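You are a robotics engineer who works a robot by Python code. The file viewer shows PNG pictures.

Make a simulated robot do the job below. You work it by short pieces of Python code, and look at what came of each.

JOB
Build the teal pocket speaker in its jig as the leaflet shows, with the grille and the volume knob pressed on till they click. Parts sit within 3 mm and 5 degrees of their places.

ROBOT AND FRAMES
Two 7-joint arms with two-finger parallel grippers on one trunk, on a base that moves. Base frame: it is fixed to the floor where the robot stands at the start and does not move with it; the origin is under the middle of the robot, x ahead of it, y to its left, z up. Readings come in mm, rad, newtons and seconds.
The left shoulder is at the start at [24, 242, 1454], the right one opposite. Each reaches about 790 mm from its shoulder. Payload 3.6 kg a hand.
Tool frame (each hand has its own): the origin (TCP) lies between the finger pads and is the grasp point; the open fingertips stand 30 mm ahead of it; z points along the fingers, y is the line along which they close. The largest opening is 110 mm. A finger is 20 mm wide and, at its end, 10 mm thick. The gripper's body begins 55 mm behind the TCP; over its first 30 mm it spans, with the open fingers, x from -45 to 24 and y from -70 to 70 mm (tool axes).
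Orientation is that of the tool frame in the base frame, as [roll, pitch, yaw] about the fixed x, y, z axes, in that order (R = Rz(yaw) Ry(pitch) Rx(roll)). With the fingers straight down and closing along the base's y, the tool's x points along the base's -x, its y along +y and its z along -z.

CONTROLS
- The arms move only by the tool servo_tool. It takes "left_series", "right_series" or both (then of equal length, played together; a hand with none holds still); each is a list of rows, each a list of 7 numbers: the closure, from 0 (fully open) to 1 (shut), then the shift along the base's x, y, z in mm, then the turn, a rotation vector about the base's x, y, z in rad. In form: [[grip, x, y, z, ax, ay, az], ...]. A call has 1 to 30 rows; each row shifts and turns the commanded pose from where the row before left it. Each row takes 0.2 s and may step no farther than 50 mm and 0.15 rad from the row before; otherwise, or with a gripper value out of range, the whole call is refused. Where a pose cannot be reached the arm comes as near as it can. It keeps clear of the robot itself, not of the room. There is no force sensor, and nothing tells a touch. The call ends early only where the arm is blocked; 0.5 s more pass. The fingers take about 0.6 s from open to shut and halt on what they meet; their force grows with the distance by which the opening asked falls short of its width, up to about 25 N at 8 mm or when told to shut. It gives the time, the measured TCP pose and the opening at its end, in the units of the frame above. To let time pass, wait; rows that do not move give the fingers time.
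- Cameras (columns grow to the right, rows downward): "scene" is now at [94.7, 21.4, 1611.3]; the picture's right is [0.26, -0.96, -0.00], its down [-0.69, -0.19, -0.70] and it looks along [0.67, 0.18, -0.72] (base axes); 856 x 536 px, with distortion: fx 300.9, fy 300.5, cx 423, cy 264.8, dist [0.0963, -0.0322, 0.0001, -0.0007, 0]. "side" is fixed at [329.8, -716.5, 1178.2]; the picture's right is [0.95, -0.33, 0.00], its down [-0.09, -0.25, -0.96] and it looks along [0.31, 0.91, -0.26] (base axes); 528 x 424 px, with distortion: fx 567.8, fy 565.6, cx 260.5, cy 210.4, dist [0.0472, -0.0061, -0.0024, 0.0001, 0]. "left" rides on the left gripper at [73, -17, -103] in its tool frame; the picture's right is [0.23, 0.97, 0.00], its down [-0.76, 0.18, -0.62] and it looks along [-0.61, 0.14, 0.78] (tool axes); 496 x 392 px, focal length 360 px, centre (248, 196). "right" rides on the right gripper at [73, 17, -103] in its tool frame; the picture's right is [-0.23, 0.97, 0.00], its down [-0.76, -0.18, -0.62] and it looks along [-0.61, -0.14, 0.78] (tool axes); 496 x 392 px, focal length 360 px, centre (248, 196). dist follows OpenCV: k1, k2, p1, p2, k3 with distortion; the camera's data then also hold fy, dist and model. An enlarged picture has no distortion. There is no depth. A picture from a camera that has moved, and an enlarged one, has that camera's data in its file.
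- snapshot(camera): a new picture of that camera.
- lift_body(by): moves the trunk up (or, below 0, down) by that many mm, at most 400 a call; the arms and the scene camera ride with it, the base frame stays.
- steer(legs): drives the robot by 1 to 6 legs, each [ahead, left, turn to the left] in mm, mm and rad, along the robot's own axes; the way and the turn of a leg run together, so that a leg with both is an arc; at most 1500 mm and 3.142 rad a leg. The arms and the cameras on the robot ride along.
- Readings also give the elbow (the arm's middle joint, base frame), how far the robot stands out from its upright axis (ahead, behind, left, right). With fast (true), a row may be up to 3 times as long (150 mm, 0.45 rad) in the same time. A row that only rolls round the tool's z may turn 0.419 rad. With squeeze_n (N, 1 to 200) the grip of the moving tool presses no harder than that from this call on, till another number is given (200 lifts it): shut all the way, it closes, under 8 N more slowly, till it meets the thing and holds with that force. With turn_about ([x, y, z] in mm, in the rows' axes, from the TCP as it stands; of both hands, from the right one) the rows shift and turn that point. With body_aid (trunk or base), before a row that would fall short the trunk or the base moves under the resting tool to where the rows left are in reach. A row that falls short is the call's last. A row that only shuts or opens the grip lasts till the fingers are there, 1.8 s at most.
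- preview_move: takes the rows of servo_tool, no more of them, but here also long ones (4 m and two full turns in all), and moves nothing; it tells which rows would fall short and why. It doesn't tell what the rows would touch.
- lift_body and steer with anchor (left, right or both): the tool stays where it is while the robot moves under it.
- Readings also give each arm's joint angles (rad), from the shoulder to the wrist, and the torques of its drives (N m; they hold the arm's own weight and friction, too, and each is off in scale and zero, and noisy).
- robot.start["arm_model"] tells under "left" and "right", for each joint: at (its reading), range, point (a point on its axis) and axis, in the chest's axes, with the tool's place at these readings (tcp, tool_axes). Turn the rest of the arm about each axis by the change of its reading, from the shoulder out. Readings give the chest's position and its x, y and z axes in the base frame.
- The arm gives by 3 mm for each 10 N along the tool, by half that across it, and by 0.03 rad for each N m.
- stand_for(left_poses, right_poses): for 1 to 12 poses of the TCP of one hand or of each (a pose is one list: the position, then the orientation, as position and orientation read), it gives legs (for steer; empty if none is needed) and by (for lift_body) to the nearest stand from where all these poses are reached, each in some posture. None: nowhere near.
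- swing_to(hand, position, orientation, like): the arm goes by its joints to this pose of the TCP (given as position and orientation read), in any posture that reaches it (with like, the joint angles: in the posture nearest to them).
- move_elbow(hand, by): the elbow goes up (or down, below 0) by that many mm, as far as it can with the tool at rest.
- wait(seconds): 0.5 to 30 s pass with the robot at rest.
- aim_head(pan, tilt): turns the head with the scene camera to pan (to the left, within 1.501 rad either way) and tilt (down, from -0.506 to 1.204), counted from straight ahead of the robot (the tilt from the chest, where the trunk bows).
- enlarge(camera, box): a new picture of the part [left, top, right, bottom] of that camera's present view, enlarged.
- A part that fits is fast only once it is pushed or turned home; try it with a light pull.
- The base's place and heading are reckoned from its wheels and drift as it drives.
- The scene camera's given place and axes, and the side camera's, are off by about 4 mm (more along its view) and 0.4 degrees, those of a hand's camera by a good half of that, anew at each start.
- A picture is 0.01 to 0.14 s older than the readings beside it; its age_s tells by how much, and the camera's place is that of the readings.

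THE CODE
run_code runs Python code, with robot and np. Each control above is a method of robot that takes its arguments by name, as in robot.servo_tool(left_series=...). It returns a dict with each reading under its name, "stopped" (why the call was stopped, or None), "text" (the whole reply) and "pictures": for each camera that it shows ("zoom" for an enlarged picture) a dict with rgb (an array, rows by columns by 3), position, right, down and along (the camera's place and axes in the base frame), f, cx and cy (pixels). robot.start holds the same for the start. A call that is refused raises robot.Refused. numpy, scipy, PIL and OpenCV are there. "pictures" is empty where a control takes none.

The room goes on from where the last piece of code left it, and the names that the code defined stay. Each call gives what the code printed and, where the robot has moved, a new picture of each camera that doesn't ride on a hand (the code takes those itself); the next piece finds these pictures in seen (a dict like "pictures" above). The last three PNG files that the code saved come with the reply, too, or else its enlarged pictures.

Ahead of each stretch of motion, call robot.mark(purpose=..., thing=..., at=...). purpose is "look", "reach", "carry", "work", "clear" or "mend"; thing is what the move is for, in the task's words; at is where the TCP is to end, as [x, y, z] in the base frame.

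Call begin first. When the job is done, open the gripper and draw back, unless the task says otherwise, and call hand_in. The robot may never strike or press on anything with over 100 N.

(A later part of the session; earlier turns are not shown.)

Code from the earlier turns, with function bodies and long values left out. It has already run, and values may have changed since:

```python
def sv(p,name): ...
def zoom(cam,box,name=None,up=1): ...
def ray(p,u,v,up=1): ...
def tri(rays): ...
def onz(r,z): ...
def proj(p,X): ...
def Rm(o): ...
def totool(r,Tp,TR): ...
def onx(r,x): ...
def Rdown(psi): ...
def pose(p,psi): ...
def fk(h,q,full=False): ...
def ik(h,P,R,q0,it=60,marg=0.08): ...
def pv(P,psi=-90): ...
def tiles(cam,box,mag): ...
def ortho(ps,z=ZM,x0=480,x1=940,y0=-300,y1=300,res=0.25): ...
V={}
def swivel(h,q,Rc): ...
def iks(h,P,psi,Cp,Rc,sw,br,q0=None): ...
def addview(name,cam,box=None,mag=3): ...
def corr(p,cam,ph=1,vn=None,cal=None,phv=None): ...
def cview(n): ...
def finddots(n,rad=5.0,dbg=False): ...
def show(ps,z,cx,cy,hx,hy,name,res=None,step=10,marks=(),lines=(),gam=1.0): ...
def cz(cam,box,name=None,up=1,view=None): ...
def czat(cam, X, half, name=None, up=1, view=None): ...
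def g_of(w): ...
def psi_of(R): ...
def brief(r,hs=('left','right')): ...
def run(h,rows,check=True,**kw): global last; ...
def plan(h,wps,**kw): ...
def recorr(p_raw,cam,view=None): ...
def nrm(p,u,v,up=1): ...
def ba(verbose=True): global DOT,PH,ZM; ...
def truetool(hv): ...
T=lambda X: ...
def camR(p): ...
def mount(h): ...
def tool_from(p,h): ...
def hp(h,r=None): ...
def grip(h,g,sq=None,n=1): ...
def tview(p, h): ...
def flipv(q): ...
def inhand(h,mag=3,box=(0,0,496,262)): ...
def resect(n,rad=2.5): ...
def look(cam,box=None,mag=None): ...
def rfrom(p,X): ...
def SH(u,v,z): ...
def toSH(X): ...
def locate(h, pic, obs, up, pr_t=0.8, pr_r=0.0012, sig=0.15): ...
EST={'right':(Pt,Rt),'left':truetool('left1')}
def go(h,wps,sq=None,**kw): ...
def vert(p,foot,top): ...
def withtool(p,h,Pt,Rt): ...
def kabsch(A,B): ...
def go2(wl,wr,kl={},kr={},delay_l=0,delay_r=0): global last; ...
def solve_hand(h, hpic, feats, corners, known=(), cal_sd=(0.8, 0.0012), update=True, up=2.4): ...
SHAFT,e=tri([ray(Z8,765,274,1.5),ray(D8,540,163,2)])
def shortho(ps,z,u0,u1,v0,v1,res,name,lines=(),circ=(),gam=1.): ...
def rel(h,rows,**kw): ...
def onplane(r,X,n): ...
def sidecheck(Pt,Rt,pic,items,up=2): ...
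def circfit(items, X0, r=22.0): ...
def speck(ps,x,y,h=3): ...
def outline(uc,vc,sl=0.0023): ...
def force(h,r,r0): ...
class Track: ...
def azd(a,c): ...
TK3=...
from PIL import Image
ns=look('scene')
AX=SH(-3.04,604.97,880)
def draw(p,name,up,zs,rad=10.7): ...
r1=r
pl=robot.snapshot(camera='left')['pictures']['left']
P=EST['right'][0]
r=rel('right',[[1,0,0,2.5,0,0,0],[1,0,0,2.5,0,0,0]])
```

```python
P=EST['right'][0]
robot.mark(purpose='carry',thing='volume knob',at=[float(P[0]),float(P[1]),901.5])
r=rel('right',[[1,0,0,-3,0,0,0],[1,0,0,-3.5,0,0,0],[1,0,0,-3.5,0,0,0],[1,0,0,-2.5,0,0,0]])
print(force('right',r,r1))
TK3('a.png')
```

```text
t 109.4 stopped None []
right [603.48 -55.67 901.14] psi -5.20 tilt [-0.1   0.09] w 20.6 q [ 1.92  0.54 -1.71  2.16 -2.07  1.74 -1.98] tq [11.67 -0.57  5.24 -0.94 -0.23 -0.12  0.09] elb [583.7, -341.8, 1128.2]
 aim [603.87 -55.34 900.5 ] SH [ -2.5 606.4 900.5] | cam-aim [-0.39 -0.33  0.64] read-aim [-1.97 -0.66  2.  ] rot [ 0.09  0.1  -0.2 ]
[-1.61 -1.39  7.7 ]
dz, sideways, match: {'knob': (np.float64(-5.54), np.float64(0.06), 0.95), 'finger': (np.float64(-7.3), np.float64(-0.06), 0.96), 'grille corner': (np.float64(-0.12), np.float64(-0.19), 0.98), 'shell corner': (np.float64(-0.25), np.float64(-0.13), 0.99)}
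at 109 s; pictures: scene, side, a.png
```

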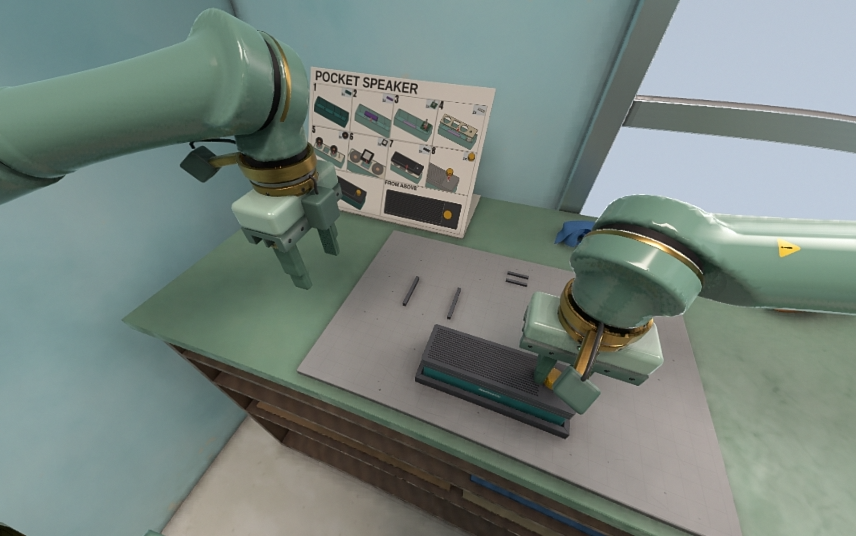

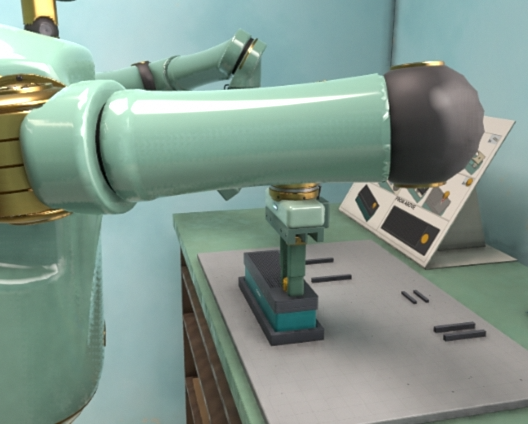

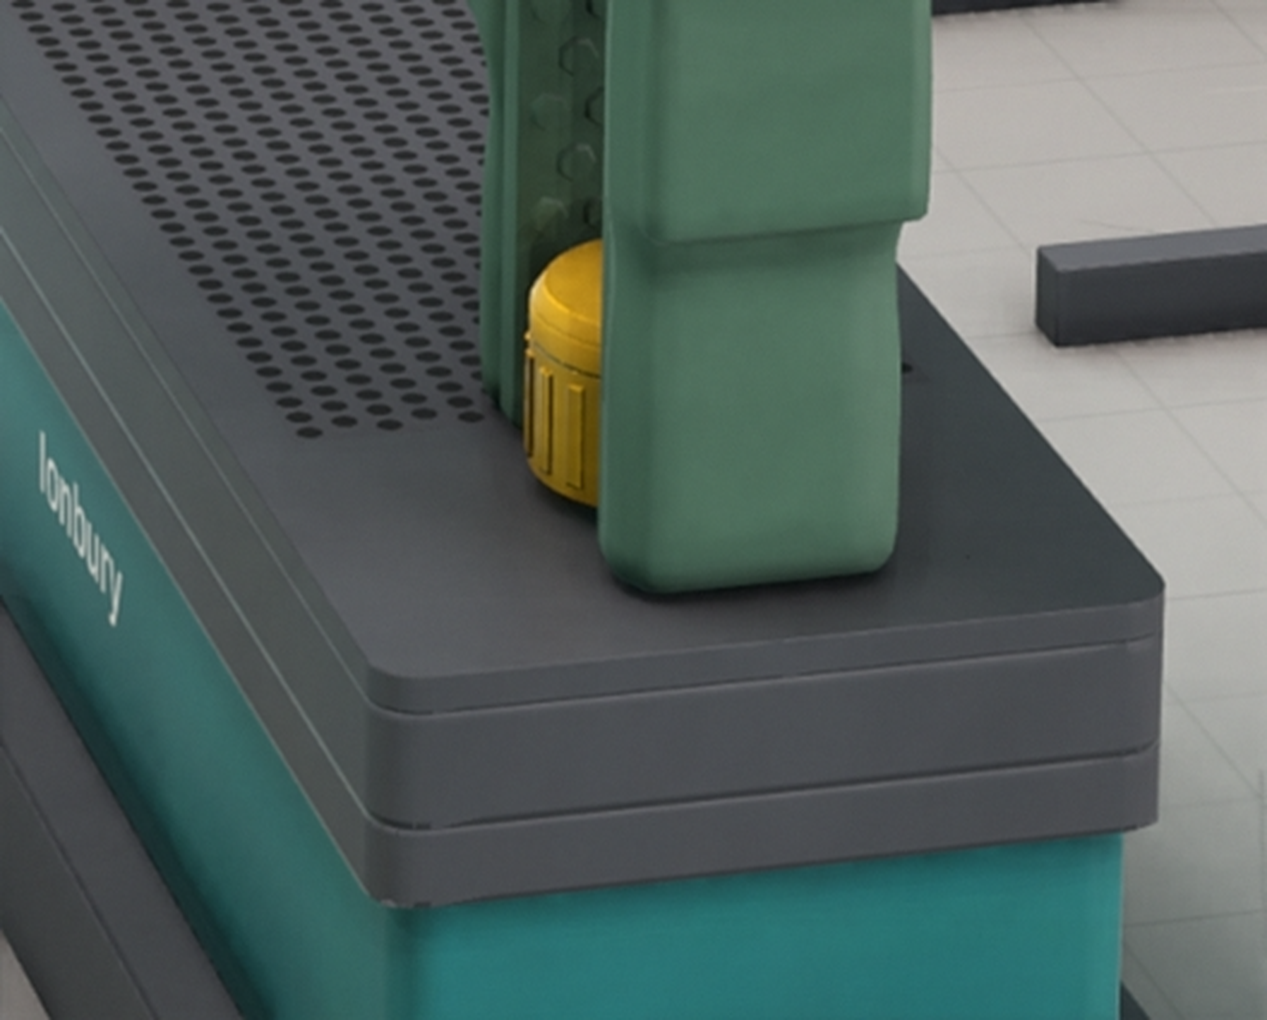

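```python
P=EST['right'][0]
robot.mark(purpose='clear',thing='volume knob',at=[650.0,-230.0,990.0])
g=g_of(44)
r=rel('right',[[g,0,0,1.5,0,0,0],[g,0,0,0.8,0,0,0]])
w=[v for k,v in r.items() if k.startswith('right') and 'open' in k]
print(w)
if w and w[0]>36:
    P=EST['right'][0]
    r=go('right',[(P+[0,0,45],None,g,20),(np.array([650.,-230.,990.]),None,g_of(56))],blend=15)
TK3('a.png')
```

```text
t 110.1 stopped None []
right [603.65 -55.5  901.09] psi -5.18 tilt [-0.07  0.06] w 43.3 q [ 1.92  0.54 -1.71  2.16 -2.07  1.74 -1.98] tq [12.46  0.72  6.3   0.32  0.3   0.35  0.08] elb [583.7, -341.8, 1128.2]
 aim [603.87 -55.34 902.8 ] SH [ -2.5 606.4 902.8] | cam-aim [-0.23 -0.16 -1.71] read-aim [-1.77 -0.46 -0.3 ] rot [ 0.06  0.07 -0.18]
[]
dz, sideways, match: {'knob': (np.float64(-5.54), np.float64(0.0), 0.94), 'finger': (np.float64(-1.3), np.float64(-0.37), 0.43), 'grille corner': (np.float64(-0.19), np.float64(-0.12), 0.98), 'shell corner': (np.float64(-0.25), np.float64(-0.06), 0.99)}
at 110 s; pictures: scene, side, a.png
```

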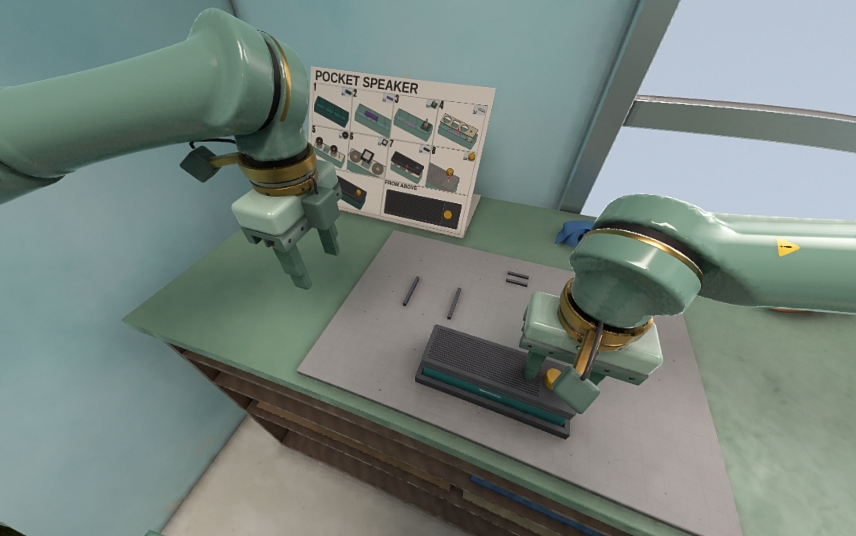

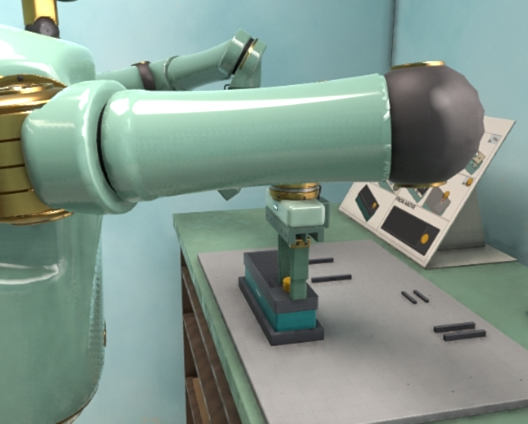

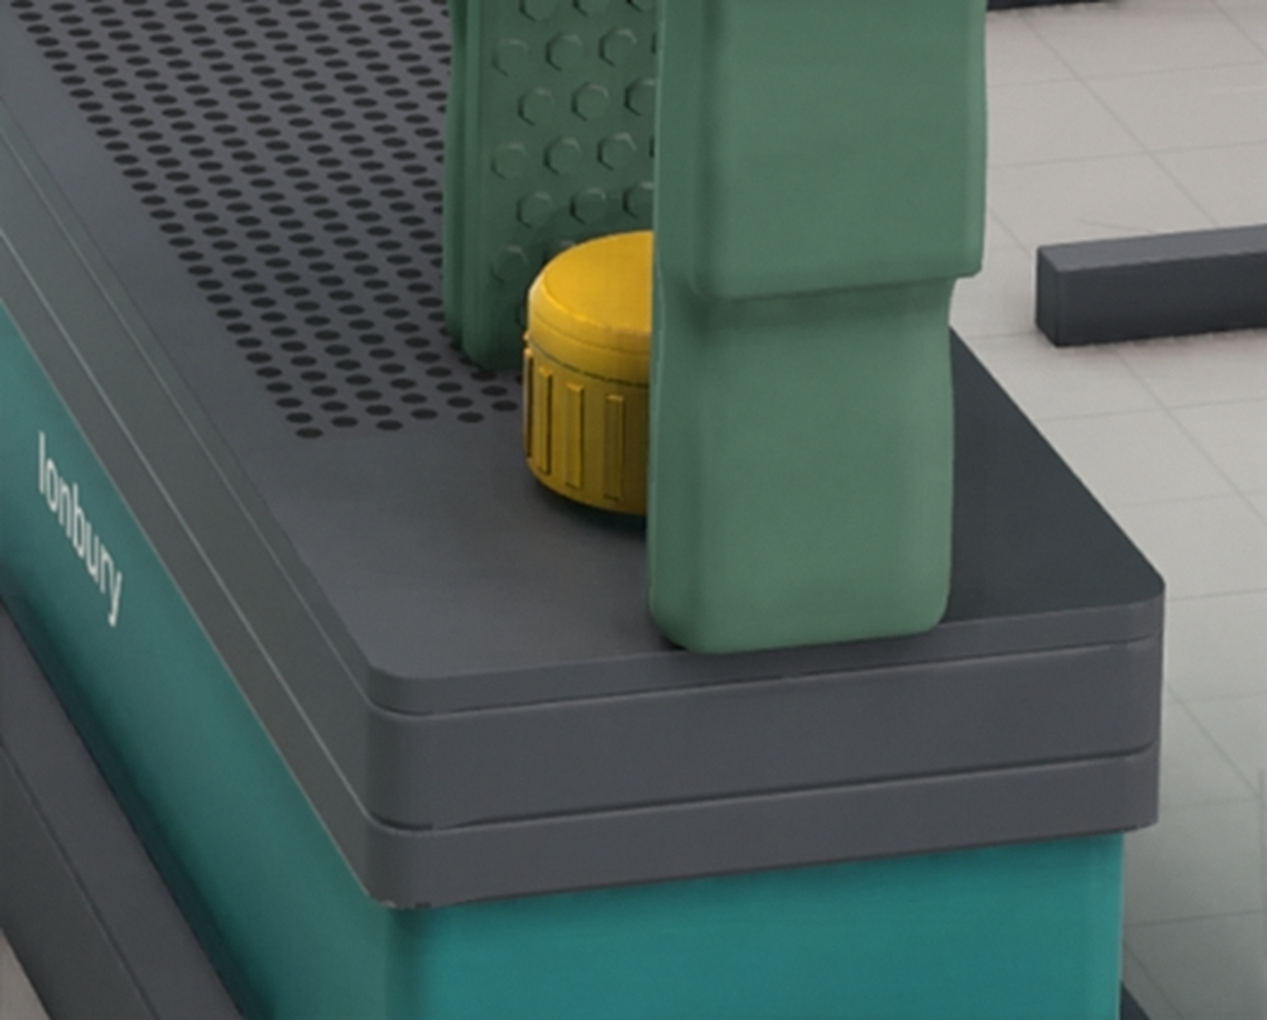

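```python
P=EST['right'][0]
robot.mark(purpose='clear',thing='volume knob',at=[650.0,-230.0,990.0])
r=go('right',[(P+[0,0,45],None,g,20),(np.array([650.,-230.,990.]),None,g_of(56))],blend=15)
ns=look('scene')
TK3()
C_=SH(65.5,604.6,850)
czat('side',C_,75,'a.png',2.2)
czat('scene',C_,85,'b.png',1.5,view=ns)
pt=czat('scene',C_,85,view=ns)
show([pt],870.8,C_[0],C_[1],55,120,'c.png',res=0.18,lines=[[SH(u_,v_,0)[:2] for v_,u_ in outline(65.5,604.6)]])
```

```text
10 rows
t 112.4 stopped None []
right [ 650.82 -230.33  990.45] psi -5.07 tilt [-0.05 -0.04] w 55.5 q [ 2.22  1.03 -1.78  2.08 -1.95  1.94 -2.67] tq [12.06 -3.11  7.   -1.48  0.09  0.24  0.12] elb [474.9, -457.3, 1164.1]
 aim [ 650. -230.  990.] SH [-172.47  667.57  990.  ] | cam-aim [ 0.82 -0.33  0.45] read-aim [-1.5 -0.4  0.6] rot [-0.04  0.05 -0.07]
scene43 24 dots; max res 0.07 vn [0.41 0.04 0.17] [ 0.05 -0.19 -0.04]
dz, sideways, match: {'knob': (np.float64(-5.54), np.float64(0.0), 0.89), 'finger': (np.float64(-3.22), np.float64(-1.48), 0.5), 'grille corner': (np.float64(-0.12), np.float64(-0.12), 0.97), 'shell corner': (np.float64(-0.19), np.float64(0.0), 0.98)}
c.png x=663.01-0.1800*row, y=132.56-0.1800*col
at 112 s; pictures: scene, side, a.png, b.png, c.png
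```

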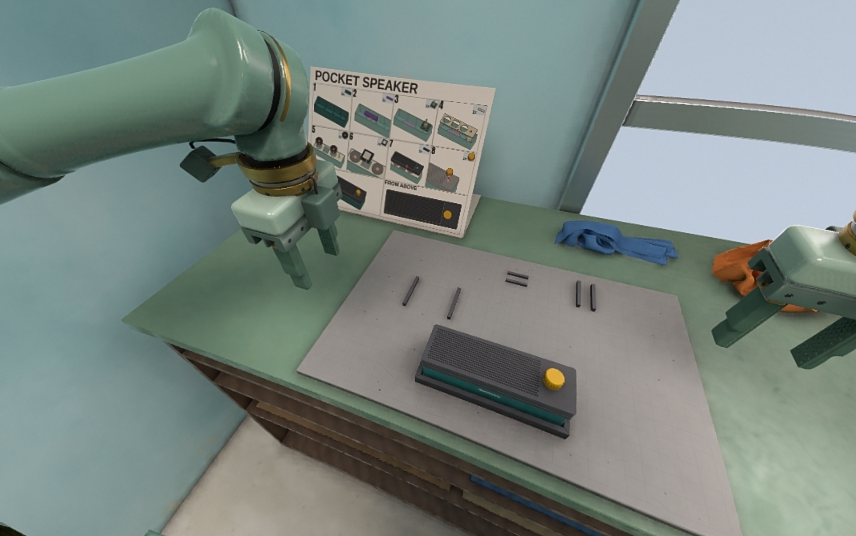

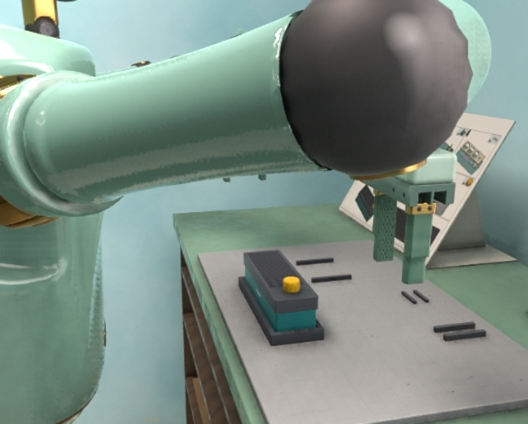

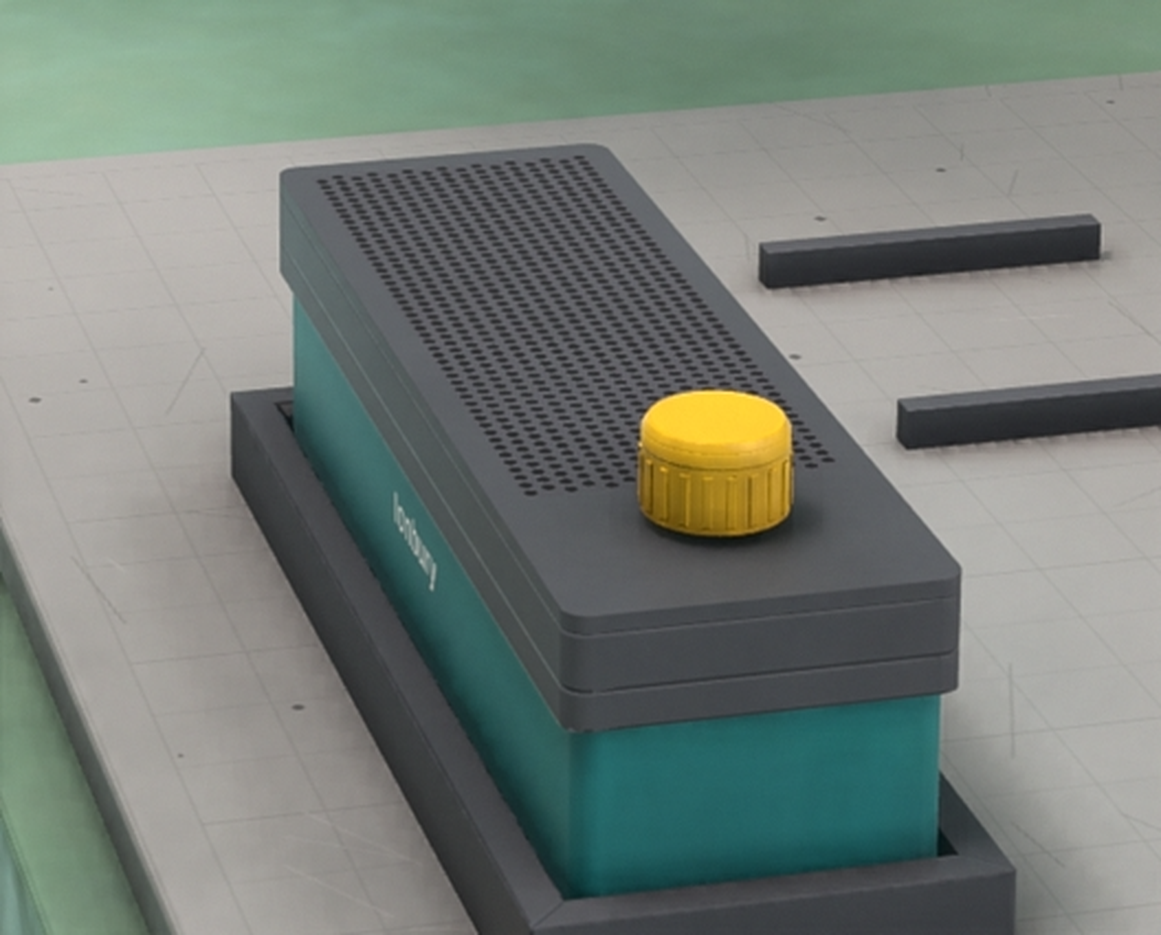

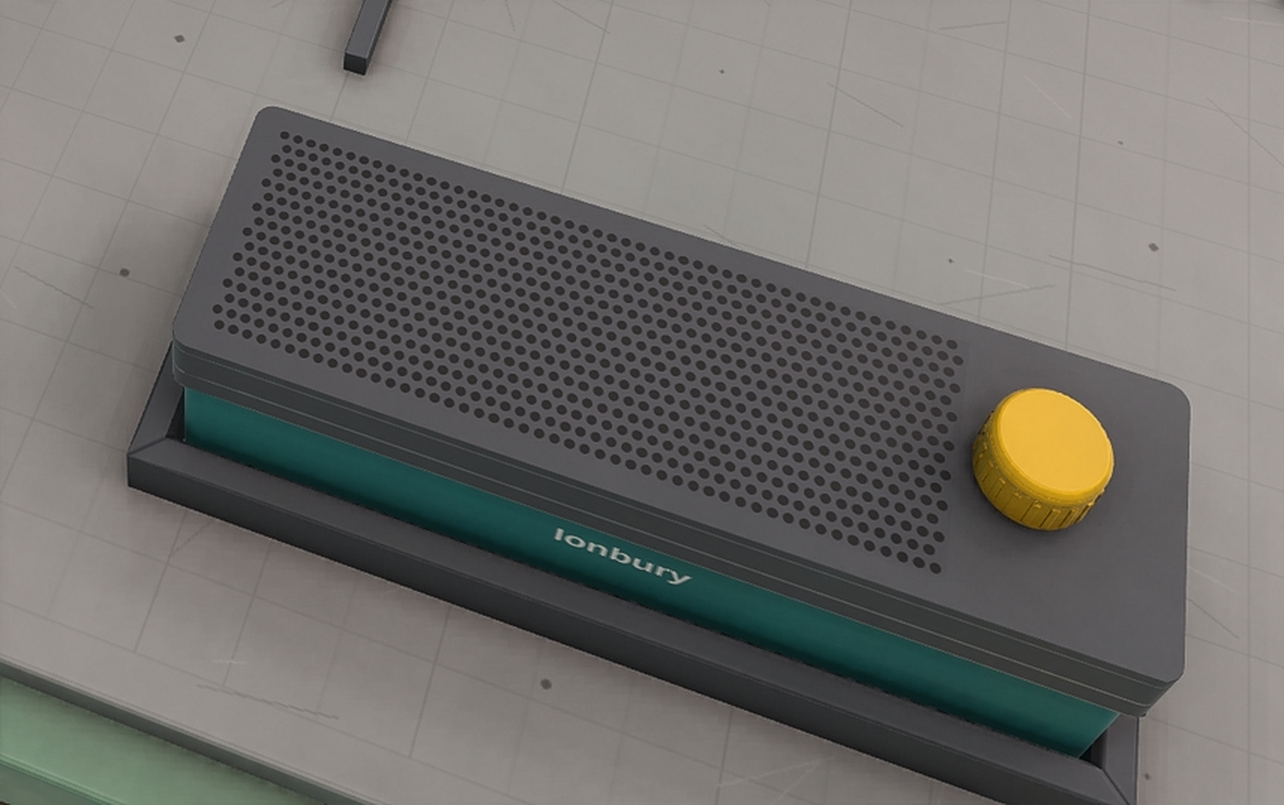

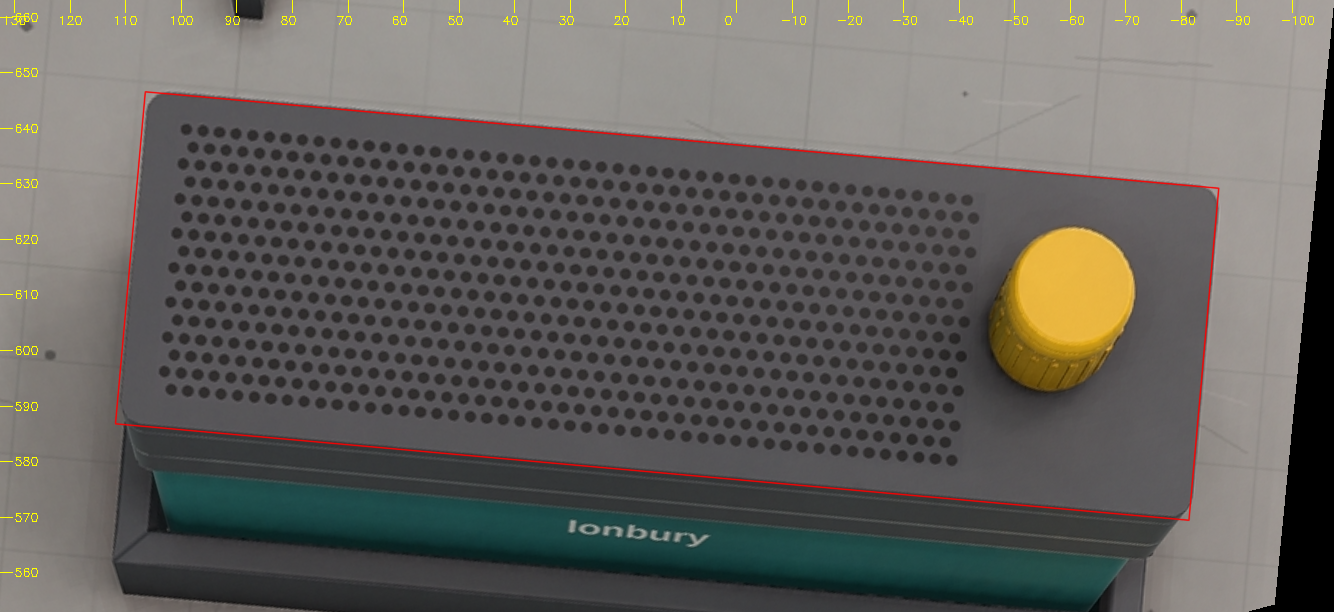

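Request:
hand_in()

```text
Handed in.
```

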